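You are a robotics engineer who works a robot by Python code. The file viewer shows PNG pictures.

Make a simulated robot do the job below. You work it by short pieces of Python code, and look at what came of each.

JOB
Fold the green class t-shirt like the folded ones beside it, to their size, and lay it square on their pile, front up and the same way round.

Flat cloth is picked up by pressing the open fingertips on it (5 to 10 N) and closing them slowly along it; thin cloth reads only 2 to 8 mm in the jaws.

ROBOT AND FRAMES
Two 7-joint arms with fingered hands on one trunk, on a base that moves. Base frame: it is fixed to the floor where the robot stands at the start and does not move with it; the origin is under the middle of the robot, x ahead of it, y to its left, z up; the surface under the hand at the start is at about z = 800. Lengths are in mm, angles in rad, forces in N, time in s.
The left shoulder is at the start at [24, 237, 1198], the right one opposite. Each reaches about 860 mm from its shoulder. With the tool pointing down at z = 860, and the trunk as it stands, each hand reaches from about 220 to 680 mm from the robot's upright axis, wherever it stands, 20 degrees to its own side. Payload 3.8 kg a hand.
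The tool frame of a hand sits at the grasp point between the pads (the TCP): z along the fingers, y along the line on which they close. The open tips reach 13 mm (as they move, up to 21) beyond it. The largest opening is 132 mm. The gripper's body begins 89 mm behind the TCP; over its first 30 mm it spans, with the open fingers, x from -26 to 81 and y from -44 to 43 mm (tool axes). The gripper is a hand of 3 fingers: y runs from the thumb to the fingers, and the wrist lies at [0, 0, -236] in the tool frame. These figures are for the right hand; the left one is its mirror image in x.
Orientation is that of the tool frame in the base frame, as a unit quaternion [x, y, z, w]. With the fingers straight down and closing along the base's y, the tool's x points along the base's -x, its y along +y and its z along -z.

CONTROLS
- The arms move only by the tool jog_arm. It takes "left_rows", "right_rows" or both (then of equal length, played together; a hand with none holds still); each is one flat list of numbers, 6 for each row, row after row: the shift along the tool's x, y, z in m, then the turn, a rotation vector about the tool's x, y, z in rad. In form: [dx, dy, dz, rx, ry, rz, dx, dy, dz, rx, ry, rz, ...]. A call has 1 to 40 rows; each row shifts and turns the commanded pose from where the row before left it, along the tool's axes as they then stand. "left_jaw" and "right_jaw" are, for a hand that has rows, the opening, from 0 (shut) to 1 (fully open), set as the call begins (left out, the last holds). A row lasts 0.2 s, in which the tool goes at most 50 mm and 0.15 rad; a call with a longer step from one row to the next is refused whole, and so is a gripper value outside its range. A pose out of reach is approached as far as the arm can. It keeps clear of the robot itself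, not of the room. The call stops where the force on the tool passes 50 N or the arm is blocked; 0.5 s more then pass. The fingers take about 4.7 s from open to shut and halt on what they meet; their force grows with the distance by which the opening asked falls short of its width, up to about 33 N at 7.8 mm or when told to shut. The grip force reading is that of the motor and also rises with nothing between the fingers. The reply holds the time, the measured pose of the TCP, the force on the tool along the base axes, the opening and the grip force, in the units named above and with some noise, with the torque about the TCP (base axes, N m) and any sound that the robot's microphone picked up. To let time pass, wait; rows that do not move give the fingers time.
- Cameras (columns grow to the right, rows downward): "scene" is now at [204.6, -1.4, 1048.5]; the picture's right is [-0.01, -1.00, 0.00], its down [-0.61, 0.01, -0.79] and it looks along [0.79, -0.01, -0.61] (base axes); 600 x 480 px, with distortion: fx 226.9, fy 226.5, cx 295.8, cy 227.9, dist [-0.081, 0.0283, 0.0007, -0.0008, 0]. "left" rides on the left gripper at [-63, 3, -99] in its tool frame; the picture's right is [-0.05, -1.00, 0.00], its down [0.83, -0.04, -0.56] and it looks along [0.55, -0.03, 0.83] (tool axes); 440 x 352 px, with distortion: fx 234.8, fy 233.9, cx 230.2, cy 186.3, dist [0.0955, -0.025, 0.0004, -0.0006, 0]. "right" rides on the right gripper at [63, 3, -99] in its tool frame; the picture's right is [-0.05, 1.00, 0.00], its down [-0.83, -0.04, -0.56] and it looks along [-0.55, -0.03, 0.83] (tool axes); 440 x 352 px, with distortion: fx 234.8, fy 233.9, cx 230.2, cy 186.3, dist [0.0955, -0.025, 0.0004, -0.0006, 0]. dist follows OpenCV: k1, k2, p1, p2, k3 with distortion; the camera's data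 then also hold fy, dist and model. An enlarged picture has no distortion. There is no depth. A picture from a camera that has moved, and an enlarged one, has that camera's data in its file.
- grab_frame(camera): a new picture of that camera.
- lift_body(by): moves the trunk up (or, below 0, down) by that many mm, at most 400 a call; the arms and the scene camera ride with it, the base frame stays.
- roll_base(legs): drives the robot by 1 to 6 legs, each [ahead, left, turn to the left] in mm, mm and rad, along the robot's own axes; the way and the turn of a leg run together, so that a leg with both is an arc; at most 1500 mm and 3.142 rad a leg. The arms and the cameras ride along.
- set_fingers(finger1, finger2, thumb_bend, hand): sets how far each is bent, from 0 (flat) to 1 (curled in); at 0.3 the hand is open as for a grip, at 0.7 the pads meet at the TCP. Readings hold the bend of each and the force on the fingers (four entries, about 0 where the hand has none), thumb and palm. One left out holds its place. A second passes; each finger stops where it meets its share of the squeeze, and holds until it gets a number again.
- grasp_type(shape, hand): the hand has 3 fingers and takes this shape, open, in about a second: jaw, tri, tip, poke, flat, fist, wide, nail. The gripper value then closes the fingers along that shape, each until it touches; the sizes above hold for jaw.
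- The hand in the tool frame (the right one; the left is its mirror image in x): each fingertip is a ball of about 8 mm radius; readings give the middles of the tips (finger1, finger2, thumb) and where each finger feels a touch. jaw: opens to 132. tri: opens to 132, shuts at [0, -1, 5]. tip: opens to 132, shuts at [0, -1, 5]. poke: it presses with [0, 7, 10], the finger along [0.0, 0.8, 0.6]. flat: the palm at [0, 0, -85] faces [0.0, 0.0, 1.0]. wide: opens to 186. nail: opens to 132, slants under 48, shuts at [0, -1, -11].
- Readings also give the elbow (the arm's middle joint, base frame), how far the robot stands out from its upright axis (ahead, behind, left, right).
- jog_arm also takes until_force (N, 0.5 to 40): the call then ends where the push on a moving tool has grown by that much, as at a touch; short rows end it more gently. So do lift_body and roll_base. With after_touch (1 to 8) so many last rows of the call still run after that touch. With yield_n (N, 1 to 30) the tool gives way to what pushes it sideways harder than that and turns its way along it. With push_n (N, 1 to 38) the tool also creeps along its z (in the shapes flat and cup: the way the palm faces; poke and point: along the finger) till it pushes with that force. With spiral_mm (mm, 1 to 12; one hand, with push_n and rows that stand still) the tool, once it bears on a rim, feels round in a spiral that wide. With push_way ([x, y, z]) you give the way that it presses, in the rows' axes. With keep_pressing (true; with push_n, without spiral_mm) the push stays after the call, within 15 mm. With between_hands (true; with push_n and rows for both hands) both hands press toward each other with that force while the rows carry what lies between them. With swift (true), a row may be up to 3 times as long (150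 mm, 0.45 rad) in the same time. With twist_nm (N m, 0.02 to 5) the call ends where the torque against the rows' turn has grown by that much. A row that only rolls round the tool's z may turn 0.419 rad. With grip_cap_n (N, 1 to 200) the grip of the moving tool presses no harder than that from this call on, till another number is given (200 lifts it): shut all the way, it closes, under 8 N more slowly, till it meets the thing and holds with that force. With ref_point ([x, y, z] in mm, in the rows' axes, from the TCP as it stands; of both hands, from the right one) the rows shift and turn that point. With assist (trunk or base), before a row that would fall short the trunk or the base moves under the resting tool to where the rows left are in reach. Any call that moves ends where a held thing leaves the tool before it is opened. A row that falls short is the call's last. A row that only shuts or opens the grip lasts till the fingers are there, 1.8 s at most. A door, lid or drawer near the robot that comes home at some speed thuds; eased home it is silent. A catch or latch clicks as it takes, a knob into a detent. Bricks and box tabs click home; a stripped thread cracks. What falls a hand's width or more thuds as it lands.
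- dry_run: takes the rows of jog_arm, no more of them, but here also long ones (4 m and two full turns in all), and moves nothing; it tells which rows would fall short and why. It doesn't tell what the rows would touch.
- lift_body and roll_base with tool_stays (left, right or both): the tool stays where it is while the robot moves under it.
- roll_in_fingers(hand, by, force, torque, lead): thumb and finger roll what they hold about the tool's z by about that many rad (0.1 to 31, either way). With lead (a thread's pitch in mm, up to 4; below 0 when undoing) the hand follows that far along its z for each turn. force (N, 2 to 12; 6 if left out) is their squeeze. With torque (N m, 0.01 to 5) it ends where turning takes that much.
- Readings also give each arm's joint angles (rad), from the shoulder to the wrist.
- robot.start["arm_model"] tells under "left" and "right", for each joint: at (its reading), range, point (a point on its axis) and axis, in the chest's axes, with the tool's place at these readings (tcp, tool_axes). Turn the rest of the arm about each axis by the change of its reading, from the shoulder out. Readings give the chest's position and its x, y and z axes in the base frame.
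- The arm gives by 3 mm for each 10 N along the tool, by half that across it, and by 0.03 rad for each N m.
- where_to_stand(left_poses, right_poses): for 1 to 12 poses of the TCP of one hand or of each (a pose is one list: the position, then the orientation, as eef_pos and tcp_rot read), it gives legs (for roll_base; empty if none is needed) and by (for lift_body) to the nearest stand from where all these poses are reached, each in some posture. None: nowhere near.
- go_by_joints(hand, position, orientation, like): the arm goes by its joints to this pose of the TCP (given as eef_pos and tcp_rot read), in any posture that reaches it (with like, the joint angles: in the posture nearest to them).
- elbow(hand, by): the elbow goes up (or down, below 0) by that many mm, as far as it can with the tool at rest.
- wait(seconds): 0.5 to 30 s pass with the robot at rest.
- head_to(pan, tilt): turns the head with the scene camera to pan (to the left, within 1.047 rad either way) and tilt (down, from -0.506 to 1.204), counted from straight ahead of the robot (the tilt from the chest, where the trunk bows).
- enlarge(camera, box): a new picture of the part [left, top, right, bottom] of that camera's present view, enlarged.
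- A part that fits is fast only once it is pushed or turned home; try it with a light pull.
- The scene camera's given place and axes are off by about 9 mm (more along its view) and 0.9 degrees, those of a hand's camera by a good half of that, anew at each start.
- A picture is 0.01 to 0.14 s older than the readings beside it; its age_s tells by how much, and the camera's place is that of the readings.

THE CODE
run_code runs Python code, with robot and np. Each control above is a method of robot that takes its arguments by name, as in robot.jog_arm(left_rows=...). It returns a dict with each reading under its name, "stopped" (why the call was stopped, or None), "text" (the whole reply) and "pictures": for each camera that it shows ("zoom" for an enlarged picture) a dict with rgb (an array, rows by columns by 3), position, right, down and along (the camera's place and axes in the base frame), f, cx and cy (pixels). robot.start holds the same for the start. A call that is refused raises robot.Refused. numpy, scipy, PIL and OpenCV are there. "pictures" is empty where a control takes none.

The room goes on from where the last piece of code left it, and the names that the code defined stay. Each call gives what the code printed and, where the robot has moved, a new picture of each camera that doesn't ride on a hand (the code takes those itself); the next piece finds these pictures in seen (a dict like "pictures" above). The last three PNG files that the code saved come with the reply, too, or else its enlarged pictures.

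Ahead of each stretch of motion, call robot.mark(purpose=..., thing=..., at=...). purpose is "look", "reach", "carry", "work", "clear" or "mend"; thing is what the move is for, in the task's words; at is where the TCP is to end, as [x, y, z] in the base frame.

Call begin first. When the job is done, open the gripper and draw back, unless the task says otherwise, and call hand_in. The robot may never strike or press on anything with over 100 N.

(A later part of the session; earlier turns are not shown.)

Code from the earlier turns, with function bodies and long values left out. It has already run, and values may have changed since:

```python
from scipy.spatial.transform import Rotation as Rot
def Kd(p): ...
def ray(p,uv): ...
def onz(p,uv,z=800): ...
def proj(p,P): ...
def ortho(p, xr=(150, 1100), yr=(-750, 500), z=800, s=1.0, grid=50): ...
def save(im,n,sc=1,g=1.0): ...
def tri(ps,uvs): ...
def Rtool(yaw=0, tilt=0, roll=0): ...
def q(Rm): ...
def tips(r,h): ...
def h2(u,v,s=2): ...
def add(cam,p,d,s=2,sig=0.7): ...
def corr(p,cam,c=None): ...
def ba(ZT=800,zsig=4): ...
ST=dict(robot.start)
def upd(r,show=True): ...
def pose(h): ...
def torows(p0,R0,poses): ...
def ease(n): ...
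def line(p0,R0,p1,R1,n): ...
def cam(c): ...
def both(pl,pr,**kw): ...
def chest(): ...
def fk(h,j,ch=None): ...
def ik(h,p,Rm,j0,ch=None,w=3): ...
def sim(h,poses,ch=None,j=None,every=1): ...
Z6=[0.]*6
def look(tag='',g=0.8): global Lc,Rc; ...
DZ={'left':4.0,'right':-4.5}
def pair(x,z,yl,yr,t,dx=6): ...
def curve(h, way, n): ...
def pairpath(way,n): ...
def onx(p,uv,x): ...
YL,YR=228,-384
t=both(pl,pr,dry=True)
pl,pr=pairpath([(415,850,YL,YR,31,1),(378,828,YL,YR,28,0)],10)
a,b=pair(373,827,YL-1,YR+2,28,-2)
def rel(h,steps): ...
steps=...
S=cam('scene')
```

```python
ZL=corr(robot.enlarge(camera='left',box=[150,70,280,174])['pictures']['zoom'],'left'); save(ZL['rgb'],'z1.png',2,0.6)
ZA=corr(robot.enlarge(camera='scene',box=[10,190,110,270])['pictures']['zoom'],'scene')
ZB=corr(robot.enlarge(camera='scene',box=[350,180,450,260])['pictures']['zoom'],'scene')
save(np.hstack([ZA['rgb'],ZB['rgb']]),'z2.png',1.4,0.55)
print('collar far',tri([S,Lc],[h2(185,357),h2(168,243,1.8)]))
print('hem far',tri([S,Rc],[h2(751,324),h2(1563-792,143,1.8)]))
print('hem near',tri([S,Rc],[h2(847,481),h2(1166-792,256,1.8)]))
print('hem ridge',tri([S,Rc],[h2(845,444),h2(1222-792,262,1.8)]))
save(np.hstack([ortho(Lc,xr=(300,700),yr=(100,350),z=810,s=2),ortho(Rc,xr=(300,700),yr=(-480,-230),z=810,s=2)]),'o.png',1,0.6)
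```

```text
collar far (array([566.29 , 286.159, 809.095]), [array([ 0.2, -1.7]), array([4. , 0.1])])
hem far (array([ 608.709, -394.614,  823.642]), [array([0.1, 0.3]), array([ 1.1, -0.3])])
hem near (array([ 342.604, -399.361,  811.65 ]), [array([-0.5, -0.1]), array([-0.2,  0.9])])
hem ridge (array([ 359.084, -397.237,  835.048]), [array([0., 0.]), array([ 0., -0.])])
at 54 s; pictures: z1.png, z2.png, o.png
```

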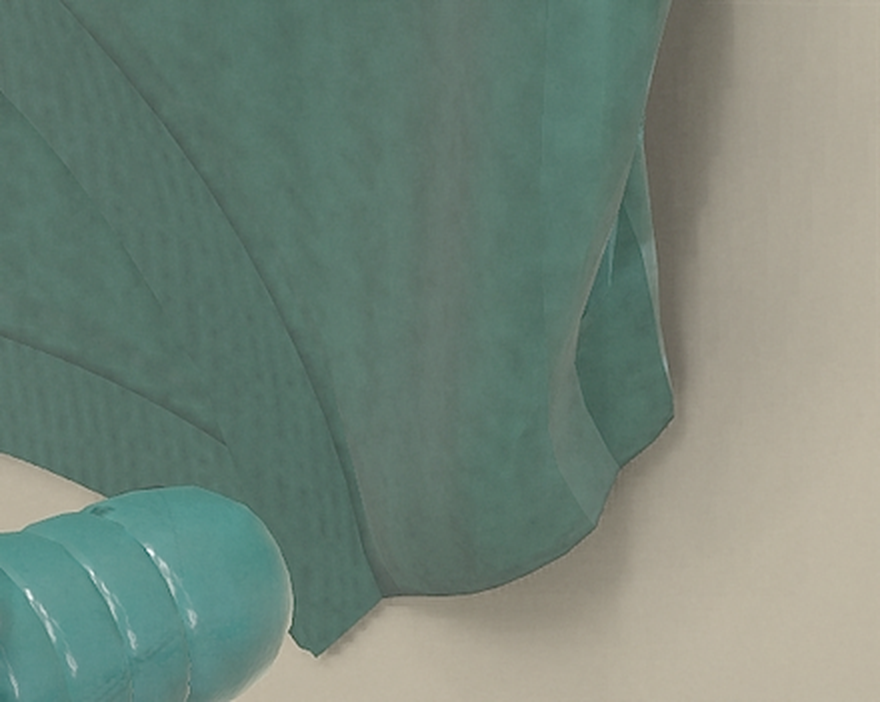

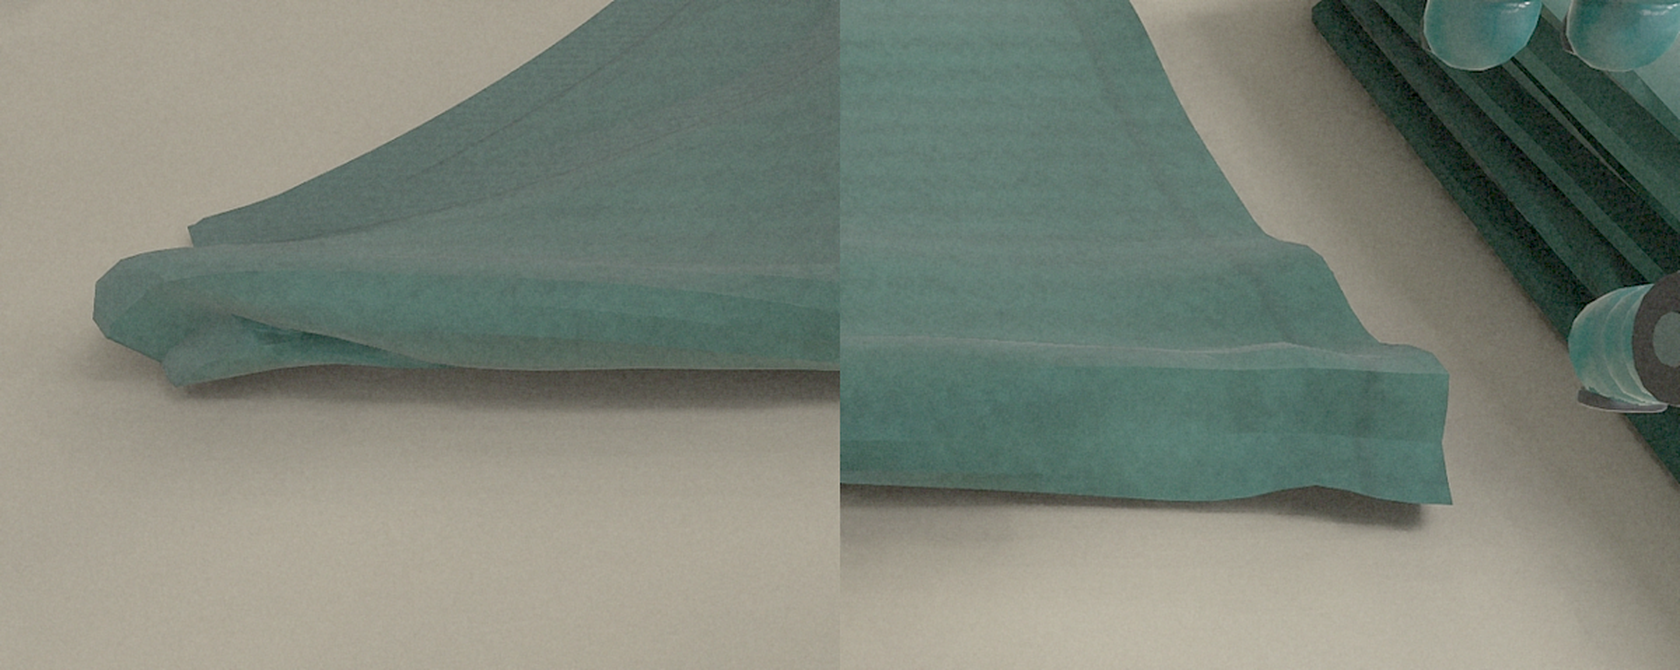

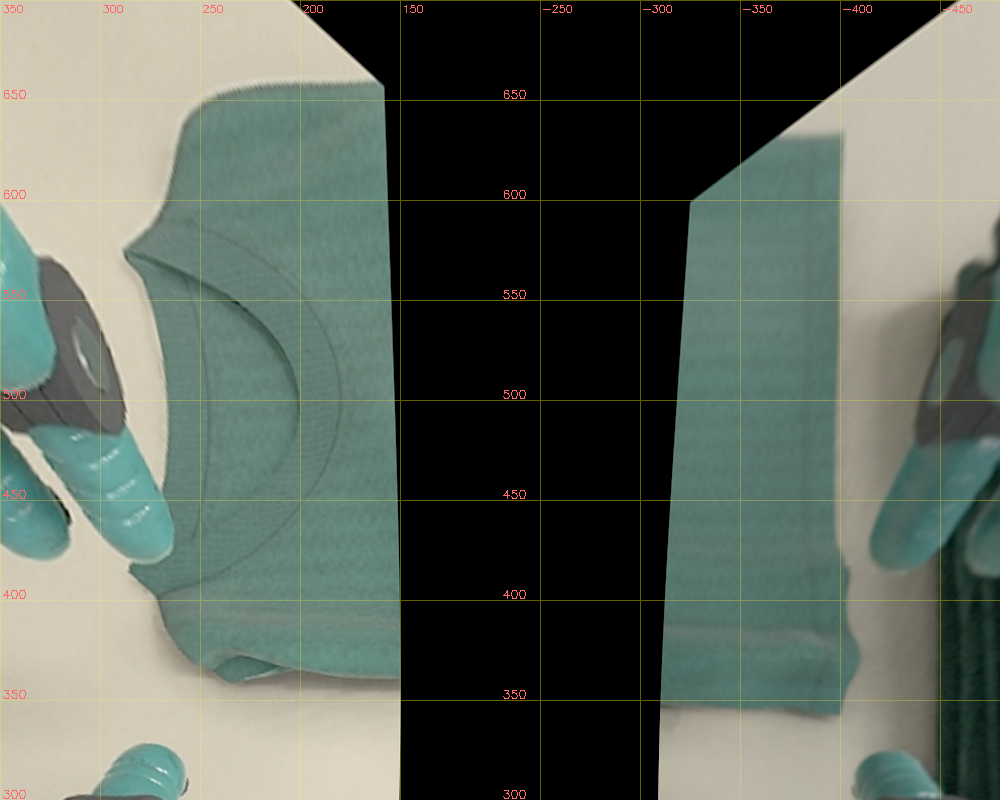

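```python
def Rz(a): return Rot.from_euler('z',a).as_matrix()
def chest_at(b):
    b0=ST['robot x, y, heading']; c,C=chest(); M=Rz(b[2]-b0[2])
    return M@(c-np.array([b0[0],b0[1],0]))+np.array([b[0],b[1],0]),M@C
def premap(p,Rm,b):
    b0=ST['robot x, y, heading']; M=Rz(b0[2]-b[2])
    return M@(np.array(p,float)-np.array([b[0],b[1],0]))+np.array([b0[0],b0[1],0]),M@Rm
B=(-25,-70,0.35)
tl_=(np.array([380,-60,915.]),Rtool(90)); tr_=premap([600,-120,915],Rtool(90),B); print(tr_[0])
pl=line(*pose('left'),*tl_,16); pr=line(*pose('right'),*tr_,16)
both(pl,pr,dry=True)
jl=sim('left',pl,every=5); jr=sim('right',pr,every=5)
ch=chest_at(B); print('--- at B')
def duo(cx,cy,z,yaw,t,half=107):
    u=np.array([-np.sin(np.radians(yaw)),np.cos(np.radians(yaw)),0])
    c=np.array([cx,cy,z],float)
    return (c+half*u+[0,0,DZ['left']],Rtool(yaw,t)),(c-half*u+[0,0,DZ['right']],Rtool(yaw,t))
W=[duo(492,-66,816,90,0),duo(492,-66,1000,90,0),duo(490,-60,1180,90,0),duo(510,0,1220,60,10),duo(520,110,1230,20,25)]
jl=sim('left',[tl_]+[a for a,b in W],ch=ch,j=jl); jr=sim('right',[b for a,b in W],ch=ch,j=jr)
ch=chest_at((-130,-598,0)); print('--- at pile')
W=[duo(450,-598,1230,0,25),duo(590,-598,1210,0,40),duo(420,-598,1030,0,35),duo(255,-598,885,0,25)]
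jl=sim('left',[a for a,b in W],ch=ch,j=jl); jr=sim('right',[b for a,b in W],ch=ch,j=jr)
```

```text
[ 470.491 -455.74   915.   ]
every row is in reach
left fingertips at the last pose, as now bent (base frame): [[393.0, -32.0, 910.0], [369.0, -32.0, 910.0], [380.0, -89.0, 911.0]]
right fingertips at the last pose, as now bent (base frame): [[469.0, -425.0, 909.0], [491.0, -433.0, 909.0], [461.0, -483.0, 910.0]]
l [326. 217. 903.] err 0.0 [ 0.88  1.71 -1.1   2.1  -2.    0.82 -2.22] elb [ -17.  354. 1234.]
l [343. 129. 907.] err 0.0 [ 1.05  1.39 -1.06  2.08 -2.    1.3  -1.59] elb [  68.  325. 1182.]
l [365.  17. 912.] err 0.0 [ 1.22  0.99 -1.05  1.83 -1.86  1.6  -0.94] elb [ 164.  242. 1143.]
l [380. -60. 915.] err 0.0 [ 1.29  0.76 -1.02  1.59 -1.78  1.67 -0.55] elb [ 201.  179. 1129.]
r [ 328. -385.  895.] err 0.0 [ 1.3   1.16 -1.4   2.27  0.87 -1.29  1.5 ] elb [ 148. -668. 1179.]
r [ 373. -408.  902.] err 0.0 [ 1.39  1.2  -1.41  2.01  1.21 -1.12  0.8 ] elb [ 147. -670. 1204.]
r [ 431. -436.  910.] err 0.0 [ 1.45  1.07 -1.4   1.56  1.57 -1.23 -0.1 ] elb [ 176. -637. 1203.]
r [ 470. -456.  915.] err 0.0 [ 1.5   0.9  -1.4   1.16  1.66 -1.41 -0.66] elb [ 207. -590. 1197.]
--- at B
l [380. -60. 915.] err 0.0 [ 1.5   0.13 -1.14  1.37 -1.83  1.68 -0.44] elb [ 228.  196. 1127.]
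l [385. -66. 820.] err 0.0 [ 1.38  0.05 -1.26  1.22 -1.94  1.52 -0.51] elb [ 216.  179. 1082.]
l [ 385.  -66. 1004.] err 0.0 [ 1.65  0.14 -1.03  1.34 -1.72  1.79 -0.43] elb [ 236.  186. 1179.]
l [ 383.  -60. 1184.] err 0.0 [ 2.01  0.19 -0.9   1.11 -1.47  1.98 -0.51] elb [ 224.  163. 1300.]
l [ 417.   54. 1224.] err 0.1 [ 2.1   0.41 -1.1   1.1  -1.44  1.98 -1.27] elb [ 201.  215. 1346.]
l [ 483.  211. 1234.] err 0.1 [ 1.97  0.76 -1.12  1.28 -1.65  1.7  -2.2 ] elb [ 159.  328. 1332.]
r [599. -66. 812.] err 0.0 [ 1.4   0.63 -1.45  0.88  1.6  -1.27 -0.7 ] elb [ 394. -265. 1135.]
r [599. -66. 996.] err 0.0 [ 1.66  0.8  -1.37  1.04  1.71 -1.55 -0.64] elb [ 399. -288. 1233.]
r [ 597.  -60. 1176.] err 0.1 [ 1.96  0.71 -1.34  0.69  1.76 -1.87 -0.79] elb [ 376. -238. 1318.]
r [ 603.  -54. 1216.] err 0.1 [ 1.99  0.81 -1.29  0.8   1.81 -1.77 -0.22] elb [ 372. -269. 1335.]
r [ 557.    9. 1226.] err 0.1 [ 2.03  0.89 -1.3   1.35  1.62 -1.58  0.92] elb [ 365. -293. 1349.]
--- at pile
l [ 450. -491. 1234.] err 0.0 [ 1.96  0.79 -1.12  1.27 -1.65  1.69 -2.24] elb [ 177. -277. 1330.]
l [ 590. -491. 1214.] err 0.1 [ 1.93  0.59 -1.21  0.82 -1.86  1.31 -2.47] elb [ 198. -336. 1305.]
l [ 420. -491. 1034.] err 0.1 [ 1.6   0.91 -1.27  1.88 -2.07  1.4  -1.78] elb [ 177. -212. 1231.]
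l [ 255. -491.  889.] err 0.1 [ 1.34  0.88 -1.41  2.3  -2.28  1.51 -1.4 ] elb [ 166. -196. 1149.]
r [ 450. -705. 1226.] err 0.0 [ 2.04  0.83 -1.3   1.3   1.61 -1.58  0.92] elb [ 167. -923. 1350.]
r [ 590. -705. 1206.] err 0.1 [ 1.97  0.61 -1.38  0.85  1.41 -1.23  0.7 ] elb [ 194. -863. 1316.]
r [ 420. -705. 1026.] err 0.1 [ 1.71  0.93 -1.44  1.88  1.11 -1.29  1.43] elb [ 175. -980. 1260.]
r [ 255. -705.  880.] err 0.1 [ 1.46  0.89 -1.56  2.29  0.87 -1.41  1.83] elb [ 175. -991. 1178.]
at 54 s; pictures: scene
```

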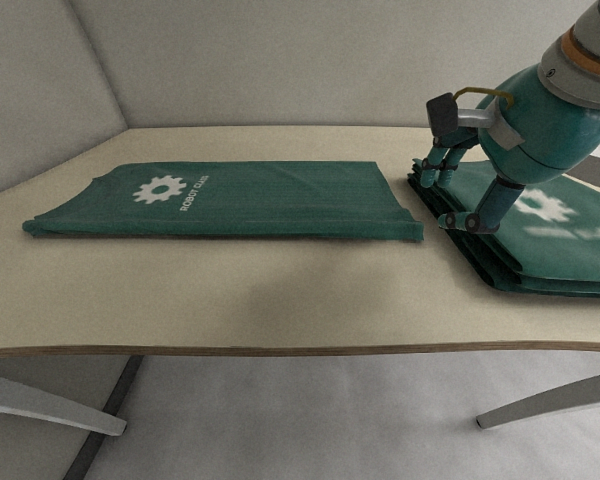

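```python
robot.mark(purpose='reach',thing='green class t-shirt',at=[380,-60,915])
both(pl,pr,left_jaw=0.4,right_jaw=0.4)
look()
```

```text
t 58.6 stopped None base [-101.8, -199.6, 0.009] out [620.0, 280.0, 450.0, 470.0]
  left [381.4, -59.9, 913.8] y [-0.  1. -0.] z [ 0.  0. -1.] F [0.0, 0.0, -0.2] w 52.1 g 0.0 elb [201.9, 178.1, 1128.1]
     j [1.286, 0.763, -1.021, 1.588, -1.782, 1.663, -0.545] tips [[-11.5, 33.9, 5.4], [13.1, 34.8, 5.5], [-0.8, -34.9, 4.3]] ff [0.0, 0.0, 0.1, 0.0, 0.0, 0.0]
  right [471.1, -455.1, 913.7] y [0.33 0.94 0.  ] z [ 0.  0. -1.] F [-0.1, -0.1, 0.1] w 51.5 g 0.0 elb [208.0, -588.9, 1199.0]
     j [1.51, 0.902, -1.422, 1.161, 1.674, -1.395, -0.663] tips [[11.4, 34.6, 4.9], [-12.0, 34.5, 4.7], [0.6, -35.3, 4.2]] ff [0.0, 0.1, 0.1, 0.1, 0.0, 0.1]
  >> ["left joints allow a turn about the tool's z of: [2.443, -3.665]", "right joints allow a turn about the tool's z of: [3.665, -2.269]"]
at 59 s; pictures: scene, h.png
```

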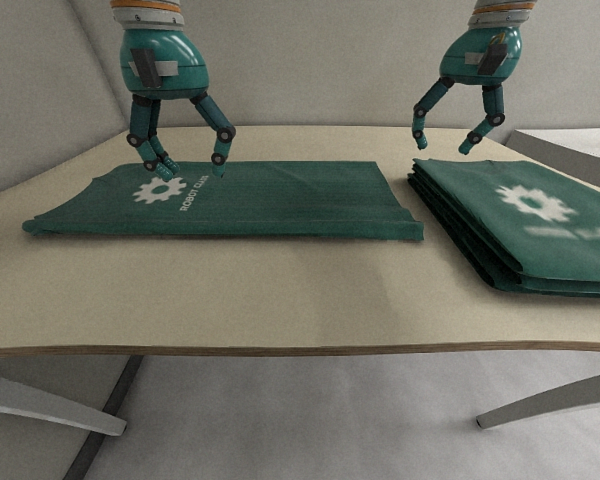

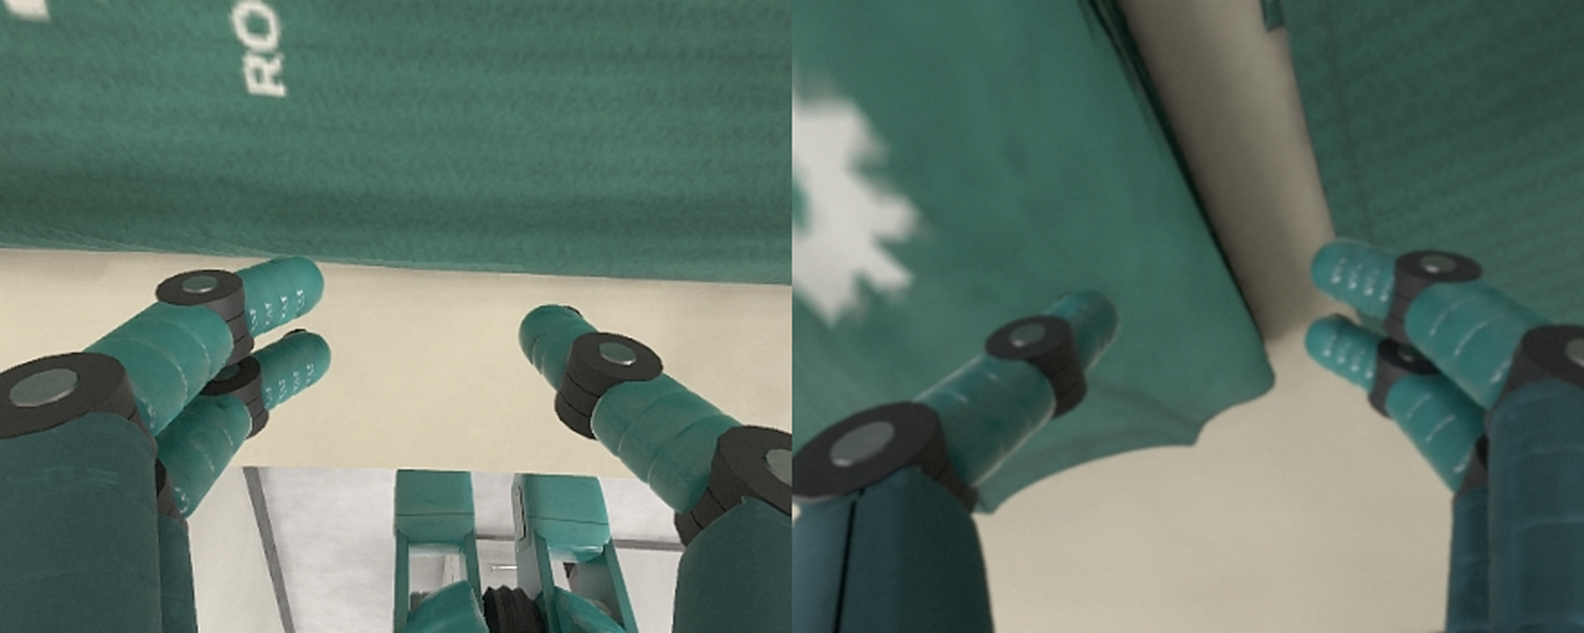

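```python
for nm,(u1,v1,u2,v2) in dict(knee=(434,475,558,478),mid=(434,540,566,545),low=(434,625,590,625)).items():
    r=ray(Lc,[h2(u1,v1,1.8),h2(u2,v2,1.8)]); rm=r.mean(0); t=(-199-Lc['position'][1])/rm[1]
    print(nm,(Lc['position']+r*t).round(0))
print(onz(Lc,[h2(400,470,1.8),h2(600,476,1.8)],800).round(0))
print('near edge',onz(Lc,[h2(20,248,1.8),h2(400,266,1.8),h2(780,284,1.8)],815).round(0))
add('right',robot.grab_frame(camera='right')['pictures']['right'],dict(Pc1=(1194-792,444),Pc2=(985-792,513)),s=1.8,sig=1)
for k,uv in dict(Pc1=(1194-792,444),Pc2=(985-792,513)).items(): print(k,onz(Rc,[h2(*uv,1.8)],842).round(0))
save(ortho(Rc,xr=(380,680),yr=(-720,-320),z=848,s=2),'o.png',1,0.6)
```

```text
knee [[ -88. -106.  587.]
 [ -81. -292.  587.]]
mid [[-131. -107.  662.]
 [-125. -291.  663.]]
low [[-144. -105.  759.]
 [-133. -293.  755.]]
[[ 185.  -55.  800.]
 [ 190. -202.  800.]]
near edge [[ 355.  124.  815.]
 [ 357.  -51.  815.]
 [ 355. -233.  815.]]
Pc1 [[ 589. -515.  842.]]
Pc2 [[ 592. -666.  842.]]
at 59 s; pictures: o.png
```

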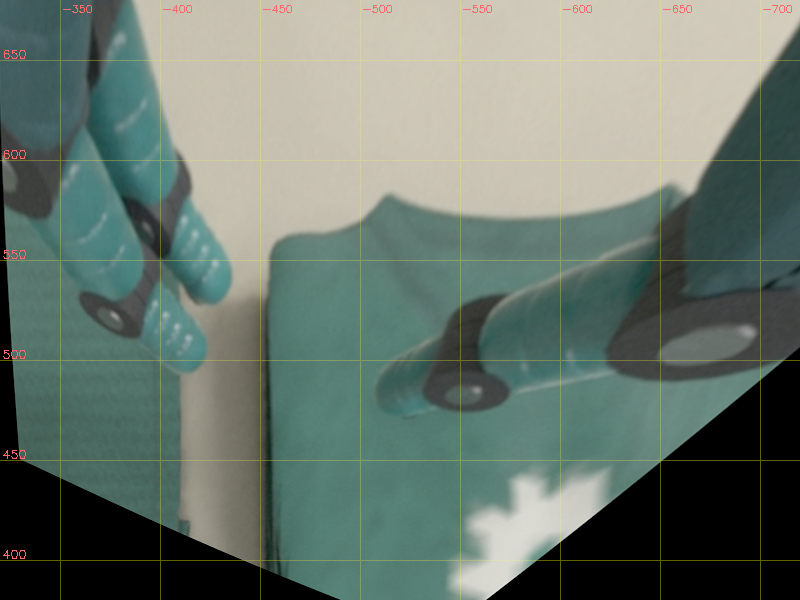

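```python
def leg(b):
    b0=ST['robot x, y, heading']; th=b[2]-b0[2]; d=np.array([b[0]-b0[0],b[1]-b0[1],0])
    v=Rz(-b0[2]-th/2)@d*((th/2)/np.sin(th/2) if abs(th)>1e-4 else 1)
    return [float(v[0]),float(v[1]),float(th)]
robot.mark(purpose='reach',thing='green class t-shirt',at=[605,-120,914])
upd(robot.roll_base(legs=[leg((-20,-70,0.35))],tool_stays='left'))
S=cam('scene'); save(S['rgb'],'s.png',2,0.6)
look()
save(np.hstack([ortho(S,xr=(250,750),yr=(-480,350),z=812,s=1.2),ortho(Rc,xr=(250,750),yr=(-350,100),z=812,s=1.2)]),'o.png',1,0.6)
```

```text
t 62.3 stopped None base [-18.8, -68.7, 0.352] out [620.0, 280.0, 310.0, 470.0]
  left [382.2, -56.1, 913.4] y [-0.01  1.    0.  ] z [-0.  0. -1.] F [0.1, 0.3, -0.1] w 52.1 g 0.1 elb [233.0, 201.0, 1126.1]
     j [1.496, 0.134, -1.147, 1.384, -1.831, 1.679, -0.424] tips [[-11.5, 33.9, 5.4], [13.1, 34.8, 5.5], [-0.8, -34.9, 4.3]] ff [0.0, 0.0, 0.0, 0.1, 0.0, 0.0]
  right [606.7, -114.1, 913.8] y [-0.01  1.    0.  ] z [-0.  0. -1.] F [0.1, 0.1, 0.1] w 51.5 g 0.0 elb [403.9, -330.1, 1198.9]
     j [1.511, 0.902, -1.422, 1.161, 1.674, -1.395, -0.663] tips [[11.4, 34.6, 4.9], [-12.0, 34.5, 4.7], [0.6, -35.3, 4.2]] ff [0.0, 0.0, 0.0, 0.1, 0.0, 0.1]
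at 62 s; pictures: scene, s.png, h.png, o.png
```

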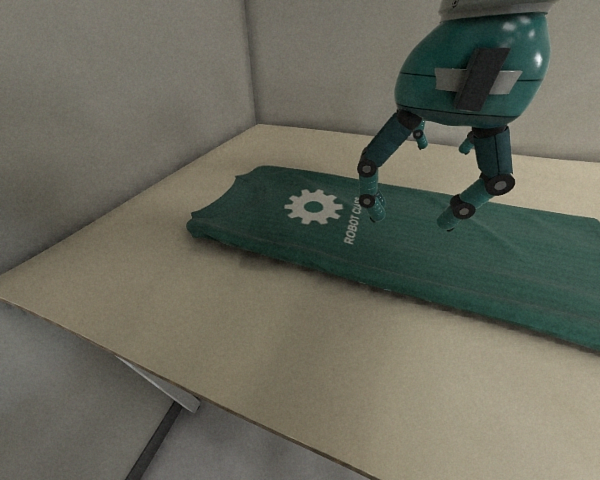

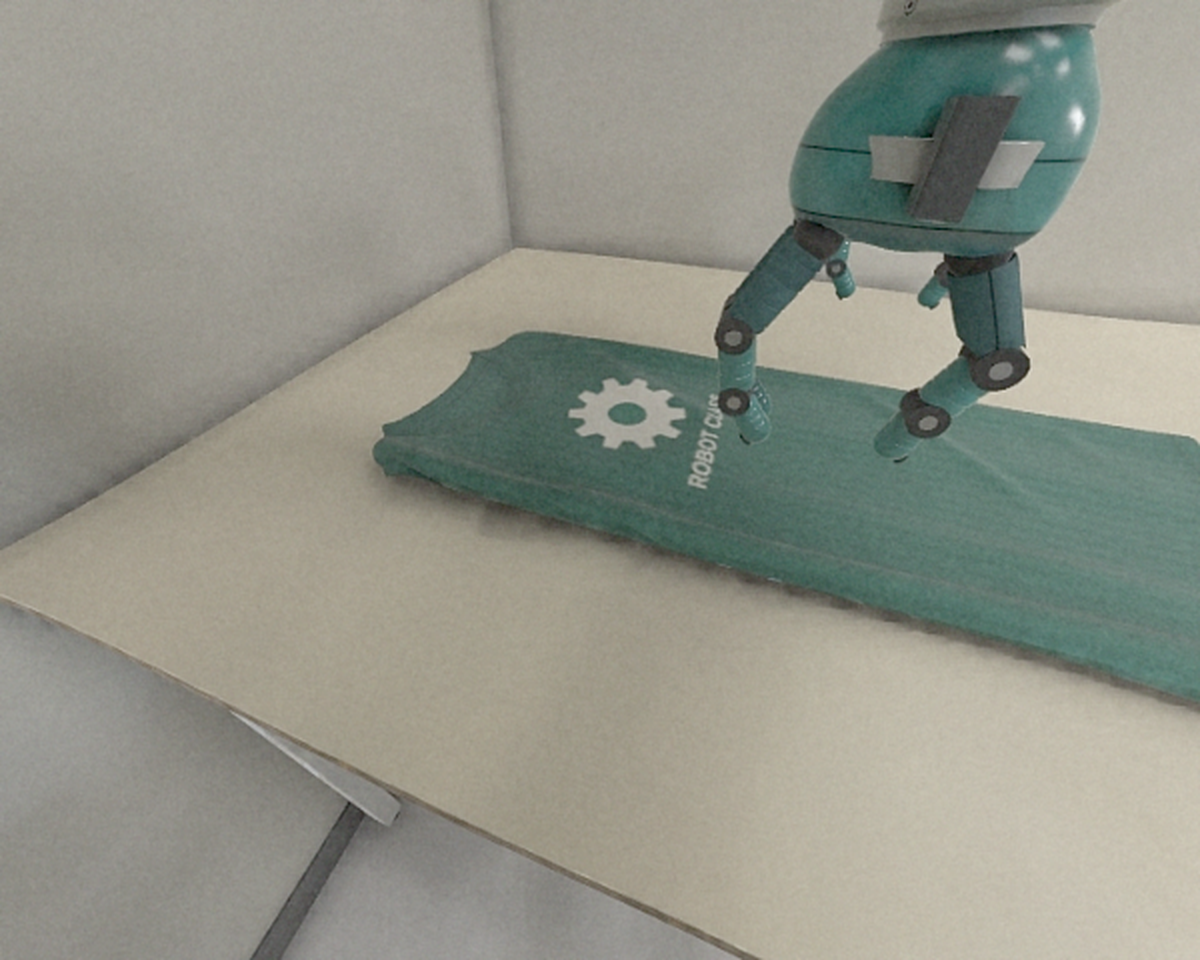

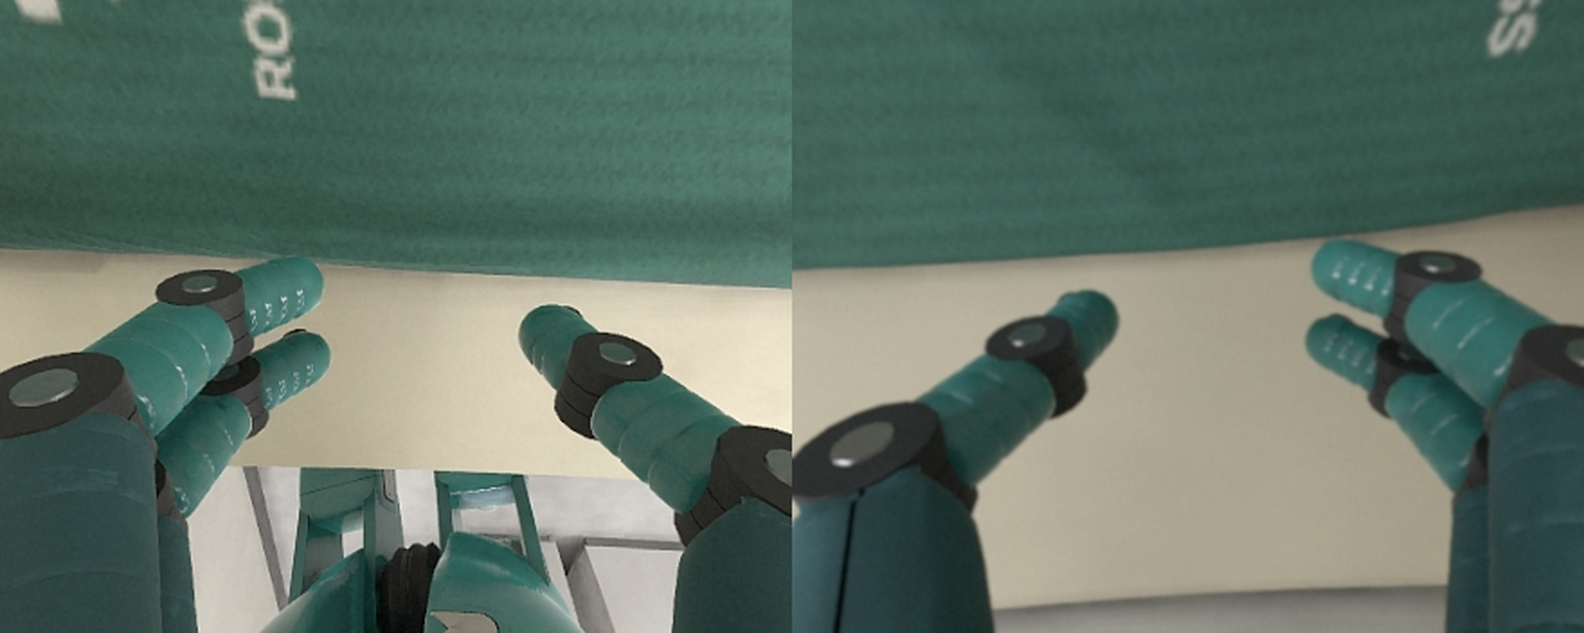

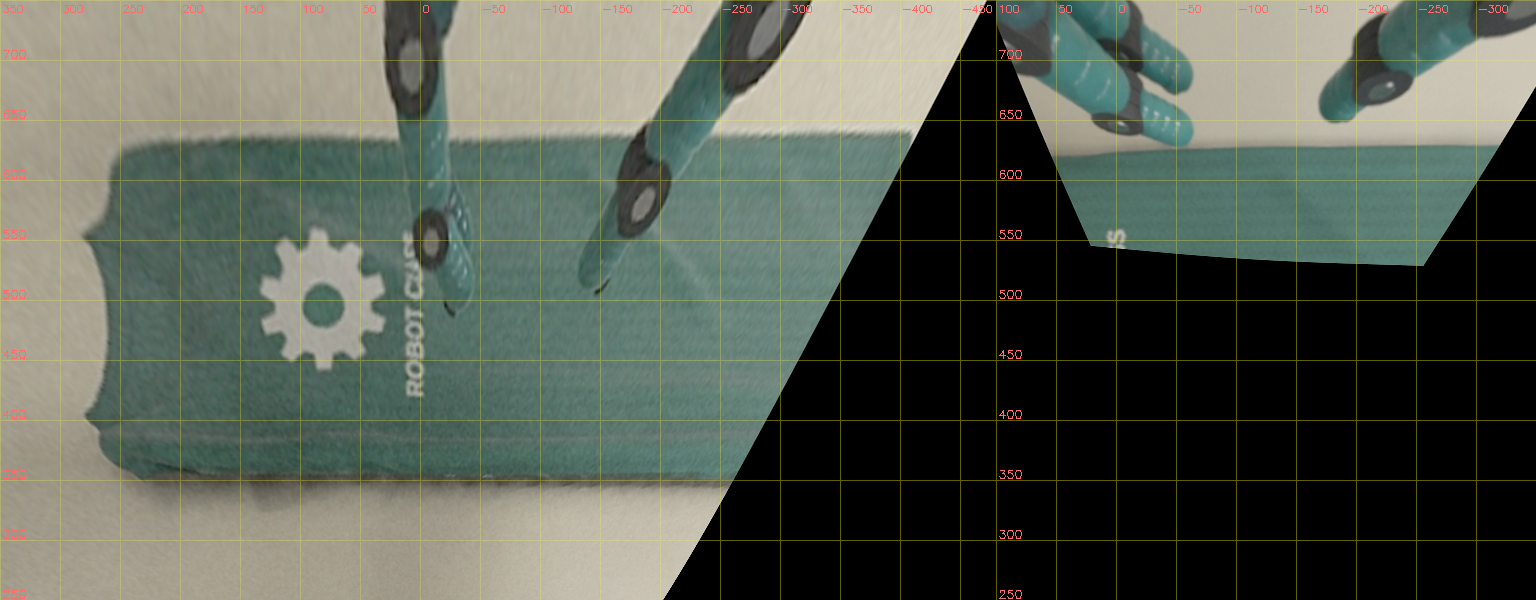

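```python
robot.mark(purpose='reach',thing='green class t-shirt',at=[384,-72,822])
both(line(*pose('left'),[384,-72,831],Rtool(90),7),line(*pose('right'),[597,-72,824],Rtool(90),7))
upd(robot.jog_arm(left_rows=Z6*6,right_rows=Z6*6,push_n=8))
look()
```

```text
t 64.8 stopped None base [-18.9, -68.8, 0.35] out [630.0, 280.0, 320.0, 420.0]
  left [384.2, -72.1, 834.7] y [0.   1.   0.01] z [ 0.01  0.01 -1.  ] F [0.1, 0.1, -0.1] w 52.1 g 0.0 elb [224.0, 180.1, 1091.0]
     j [1.41, 0.051, -1.262, 1.262, -1.922, 1.539, -0.469] tips [[-11.5, 33.9, 5.4], [13.1, 34.8, 5.5], [-0.8, -34.9, 4.3]] ff [0.1, 0.0, 0.1, 0.0, 0.1, 0.0]
  right [597.1, -72.1, 828.7] y [0. 1. 0.] z [ 0.  0. -1.] F [0.1, 0.0, 0.2] w 51.5 g 0.1 elb [403.0, -285.0, 1147.0]
     j [1.408, 0.716, -1.433, 1.016, 1.595, -1.288, -0.637] tips [[11.4, 34.6, 4.9], [-12.0, 34.5, 4.7], [0.6, -35.3, 4.2]] ff [0.0, 0.0, 0.0, 0.0, 0.0, 0.1]
  >> ["left joints allow a turn about the tool's z of: [2.443, -3.84]", "right joints allow a turn about the tool's z of: [3.665, -2.269]"]
t 66.5 stopped None base [-18.9, -68.8, 0.35] out [630.0, 280.0, 320.0, 420.0]
  left [384.2, -72.5, 819.4] y [0.   1.   0.01] z [ 0.01  0.01 -1.  ] F [-0.9, 1.0, 9.0] w 52.9 g 0.0 elb [222.0, 176.0, 1084.0]
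     j [1.391, 0.037, -1.283, 1.229, -1.936, 1.511, -0.483] tips [[-12.4, 35.3, 5.6], [13.1, 34.8, 5.5], [-0.8, -34.9, 4.3]] ff [0.0, 0.1, 0.0, 0.0, 0.1, 0.1]
  right [596.8, -72.0, 811.6] y [0.   1.   0.01] z [ 0.    0.01 -1.  ] F [0.3, -0.3, 6.9] w 52.4 g 0.1 elb [401.0, -279.9, 1135.9]
     j [1.381, 0.689, -1.433, 0.976, 1.583, -1.262, -0.654] tips [[11.4, 34.6, 4.9], [-12.0, 34.5, 4.7], [0.6, -35.3, 4.2]] ff [0.0, 0.0, 0.0, 0.0, 0.1, 0.1]
  >> ["left joints allow a turn about the tool's z of: [2.443, -3.84]", "right joints allow a turn about the tool's z of: [3.665, -2.269]"]
at 67 s; pictures: scene, h.png
```

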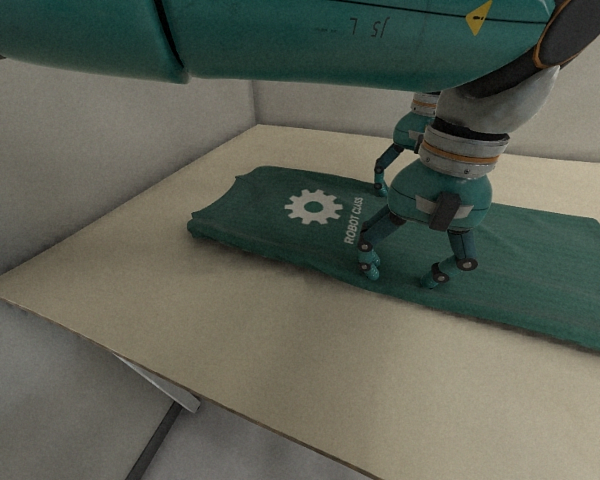

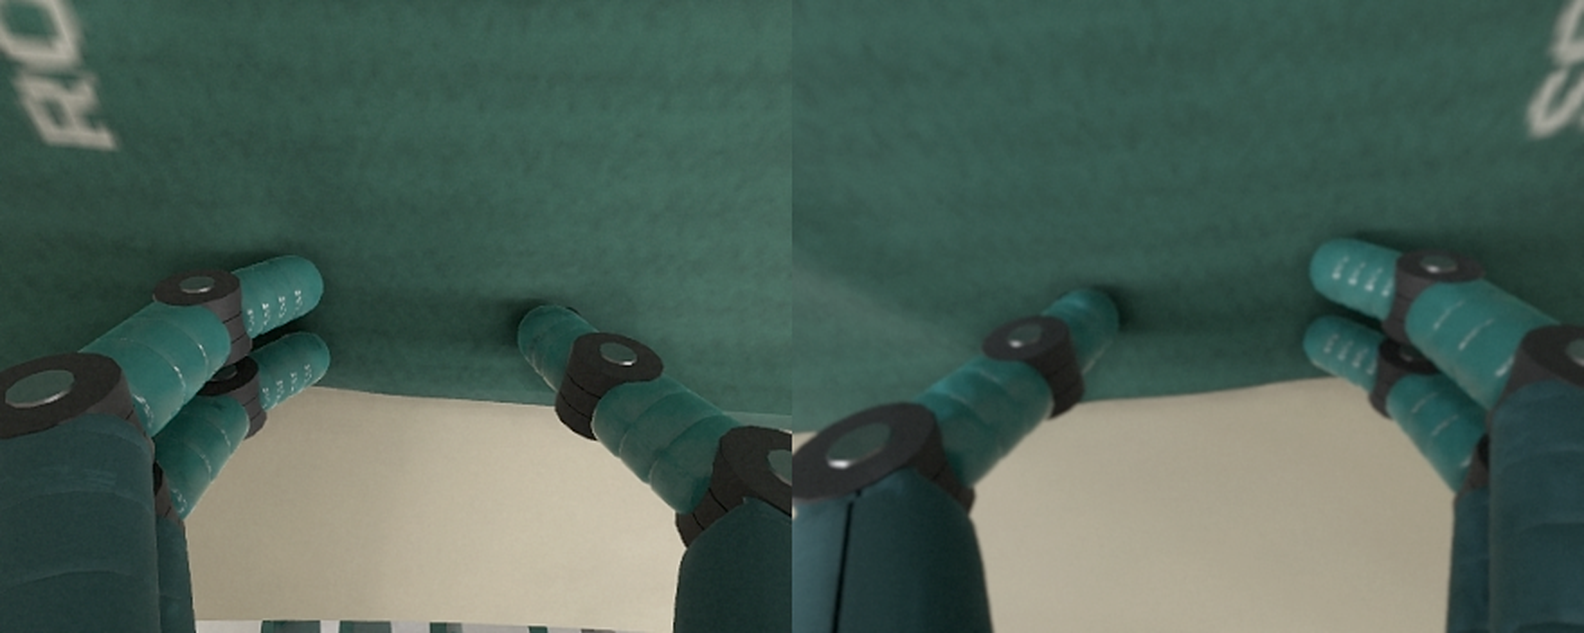

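```python
robot.mark(purpose='work',thing='green class t-shirt',at=[384,-72,819])
upd(robot.jog_arm(left_rows=Z6*10,right_rows=Z6*10,push_n=8,left_jaw=0,right_jaw=0))
look()
```

```text
t 71.8 stopped None base [-18.9, -68.8, 0.35] out [630.0, 280.0, 320.0, 420.0]
  left [384.3, -72.8, 820.6] y [0. 1. 0.] z [ 0.01  0.   -1.  ] F [-0.2, 0.4, 7.7] w 4.5 g 33.2 elb [222.0, 177.1, 1084.0]
     j [1.395, 0.038, -1.281, 1.236, -1.936, 1.51, -0.48] tips [[-12.2, 5.4, 5.8], [12.1, 4.1, 5.2], [0.5, -15.7, 4.3]] ff [0.1, 0.0, 0.0, 0.0, 0.0, 0.1]
  right [597.5, -71.5, 810.4] y [0. 1. 0.] z [ 0.01  0.   -1.  ] F [-1.7, 0.2, 8.1] w 7.6 g 32.9 elb [401.0, -279.9, 1135.0]
     j [1.381, 0.689, -1.433, 0.981, 1.576, -1.258, -0.649] tips [[11.6, 9.8, 4.7], [-11.9, 8.5, 4.9], [0.0, -9.1, 3.8]] ff [0.0, 0.0, 0.0, 0.0, 0.1, 0.0]
  >> ["left joints allow a turn about the tool's z of: [2.443, -3.84]", "right joints allow a turn about the tool's z of: [3.665, -2.269]"]
at 72 s; pictures: scene, h.png
```

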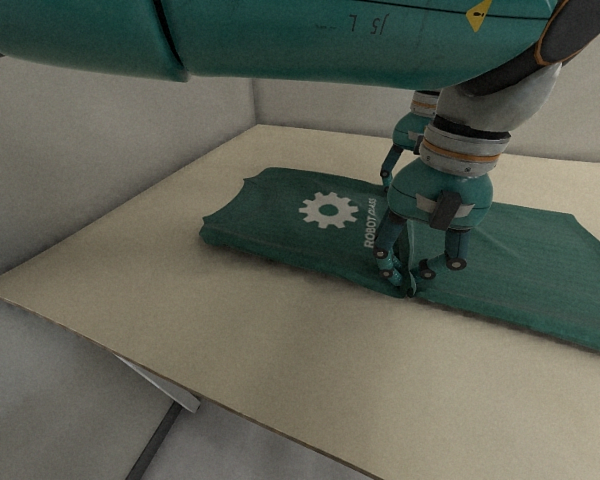

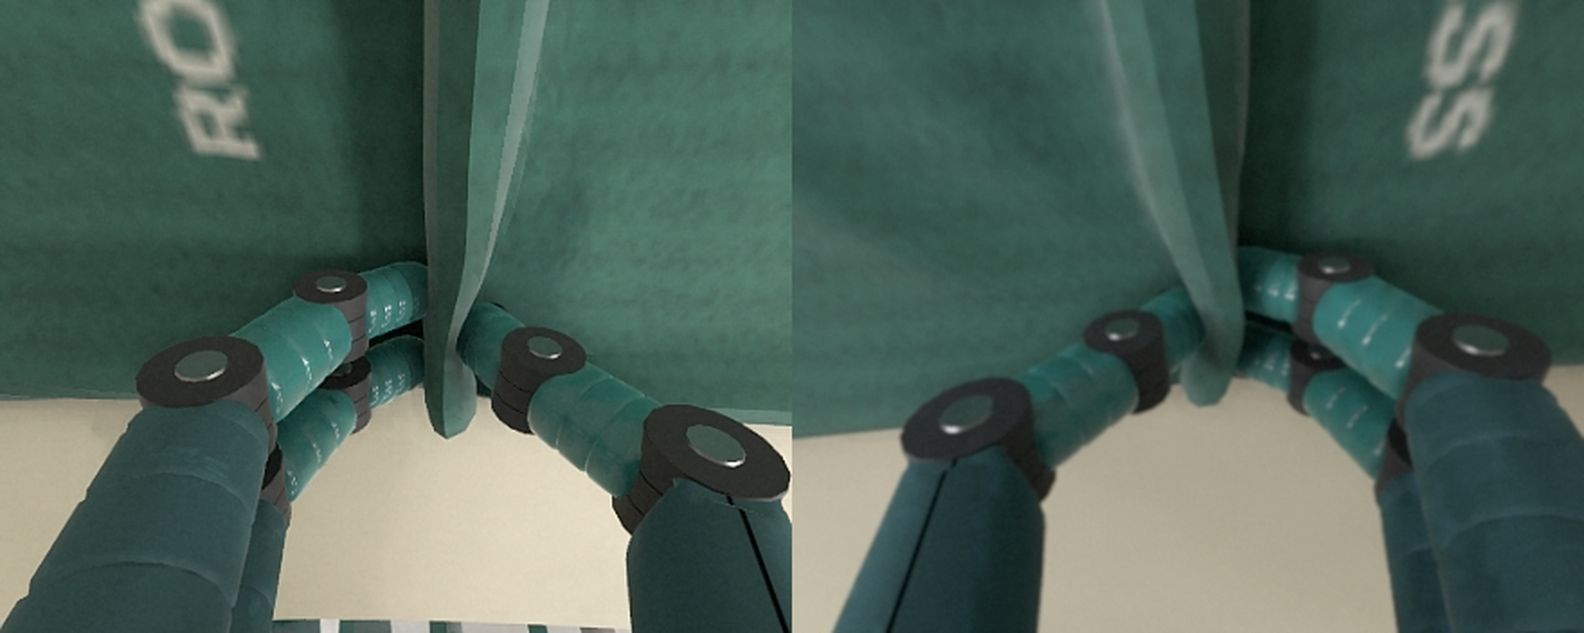

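```python
HALF=108
robot.mark(purpose='carry',thing='green class t-shirt',at=[383,-72,1044])
a,b=duo(491,-72,1040,90,0,HALF)
both(line(*pose('left'),*a,13),line(*pose('right'),*b,13))
look()
```

```text
t 75.3 stopped None base [-18.9, -68.8, 0.35] out [630.0, 280.0, 310.0, 430.0]
  left [383.5, -71.0, 1040.1] y [ 0.  1. -0.] z [-0.01  0.   -1.  ] F [0.4, 0.2, -0.8] w 4.5 g 32.9 elb [241.9, 187.1, 1224.2]
     j [1.789, 0.176, -1.096, 1.33, -1.553, 1.747, -0.407] tips [[-12.2, 5.4, 5.8], [12.1, 4.1, 5.2], [0.5, -15.7, 4.3]] ff [0.0, 0.0, 0.0, 0.0, 0.0, 0.0]
  right [599.5, -72.2, 1031.4] y [-0.  1. -0.] z [-0.01 -0.   -1.  ] F [-0.3, -0.1, -0.6] w 7.6 g 32.9 elb [403.2, -295.2, 1248.1]
     j [1.689, 0.845, -1.332, 1.08, 1.714, -1.63, -0.628] tips [[11.3, 8.5, 4.4], [-11.9, 8.5, 4.9], [0.0, -9.1, 3.8]] ff [0.0, 0.0, 0.1, 0.0, 0.0, 0.0]
  >> ["left joints allow a turn about the tool's z of: [2.443, -3.316]", "right joints allow a turn about the tool's z of: [3.665, -2.269]"]
at 76 s; pictures: scene, h.png
```

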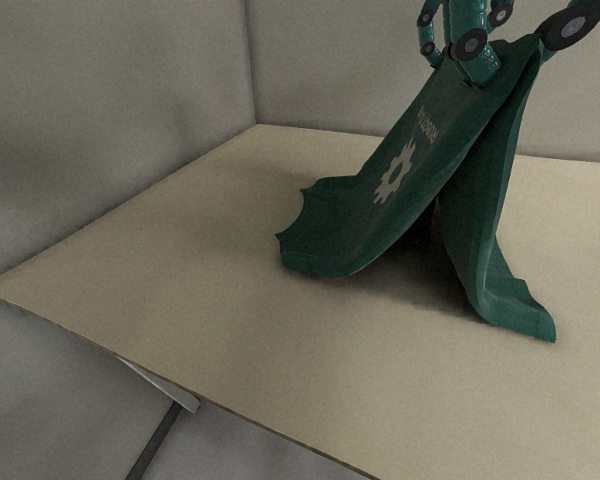

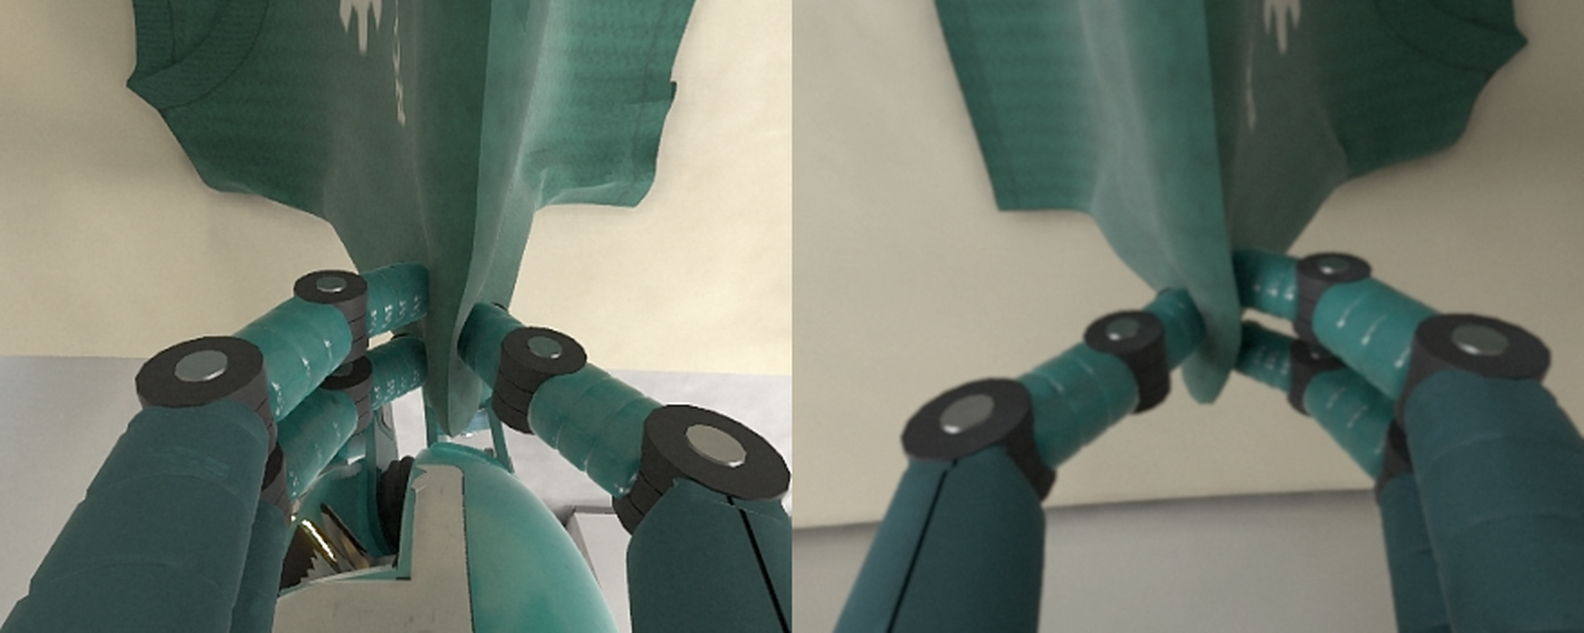

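```python
def viaB(w,b): return [(premap(*a,b),premap(*c,b)) for a,c in w]
for bx,tl2,by in [(-130,30,-598),(-130,45,-598),(-150,45,-598),(-130,30,-545),(-200,55,-598)]:
    b=(bx,by,0)
    W=[duo(495,-65,1180,90,0,HALF),duo(505,-10,1225,60,10,HALF)]+viaB([duo(bx+560,-598,1235,0,25,HALF),duo(625,-598,1215,0,52,HALF),duo(450,-598,1030,0,45,HALF),duo(262,-598,878,0,tl2,HALF),duo(215,-598,940,0,tl2,HALF)],b)
    print(bx,tl2,by,[l for l in robot.dry_run(left_rows=torows(*pose('left'),[a for a,c in W]),right_rows=torows(*pose('right'),[c for a,c in W]))['text'].split('\n') if 'fingertips' not in l])
```

```text
-130 30 -598 ['every row is in reach']
-130 45 -598 ['left hand would fall short: row 7 (row 7: joint 4 at its end (1 is at the shoulder); short by 35.0 mm and 0.0 rad; the last pose is in reach with the trunk moved by -300.0 mm; with assist the robot looks for a place from which the rows are in reach)', 'right hand would fall short: row 7 (row 7: joint 4 at its end (1 is at the shoulder); short by 27.0 mm and 0.0 rad; the last pose is in reach with the trunk moved by -300.0 mm; with assist the robot looks for a place from which the rows are in reach)']
-150 45 -598 ['left hand would fall short: row 7 (row 7: joint 4 at its end (1 is at the shoulder); short by 17.0 mm and 0.0 rad; the last pose is in reach with the trunk moved by -250.0 mm; with assist the robot looks for a place from which the rows are in reach)', 'right hand would fall short: row 7 (row 7: joint 4 at its end (1 is at the shoulder); short by 15.0 mm and 0.0 rad; the last pose is in reach with the trunk moved by -250.0 mm; with assist the robot looks for a place from which the rows are in reach)']
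-130 30 -545 ['right hand would fall short: row 7 (row 7: joint 4 at its end (1 is at the shoulder); short by 26.0 mm and 0.0 rad; the last pose is in reach with the trunk moved by -250.0 mm; with assist the robot looks for a place from which the rows are in reach)']
-200 55 -598 ['left hand would fall short: row 4 (row 4: the arm is stretched; short by 45.0 mm and 0.07 rad; another posture of the arm reaches the last pose; with assist the robot looks for a place from which the rows are in reach)', 'right hand would fall short: row 4 (row 4: the arm is stretched; short by 39.0 mm and 0.07 rad; another posture of the arm reaches the last pose; with assist the robot looks for a place from which the rows are in reach)']
at 79 s; pictures: scene
```

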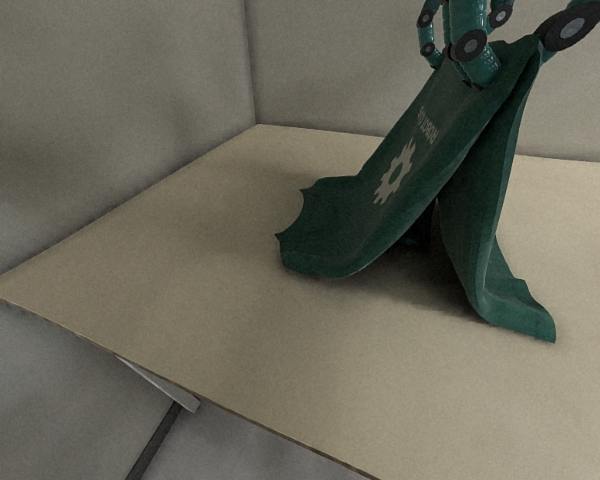

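```python
z=robot.enlarge(camera='scene',box=[320,150,520,310]); save(z['pictures']['zoom']['rgb'],'z1.png',2,0.45)
```

```text
at 83 s; pictures: z1.png
```

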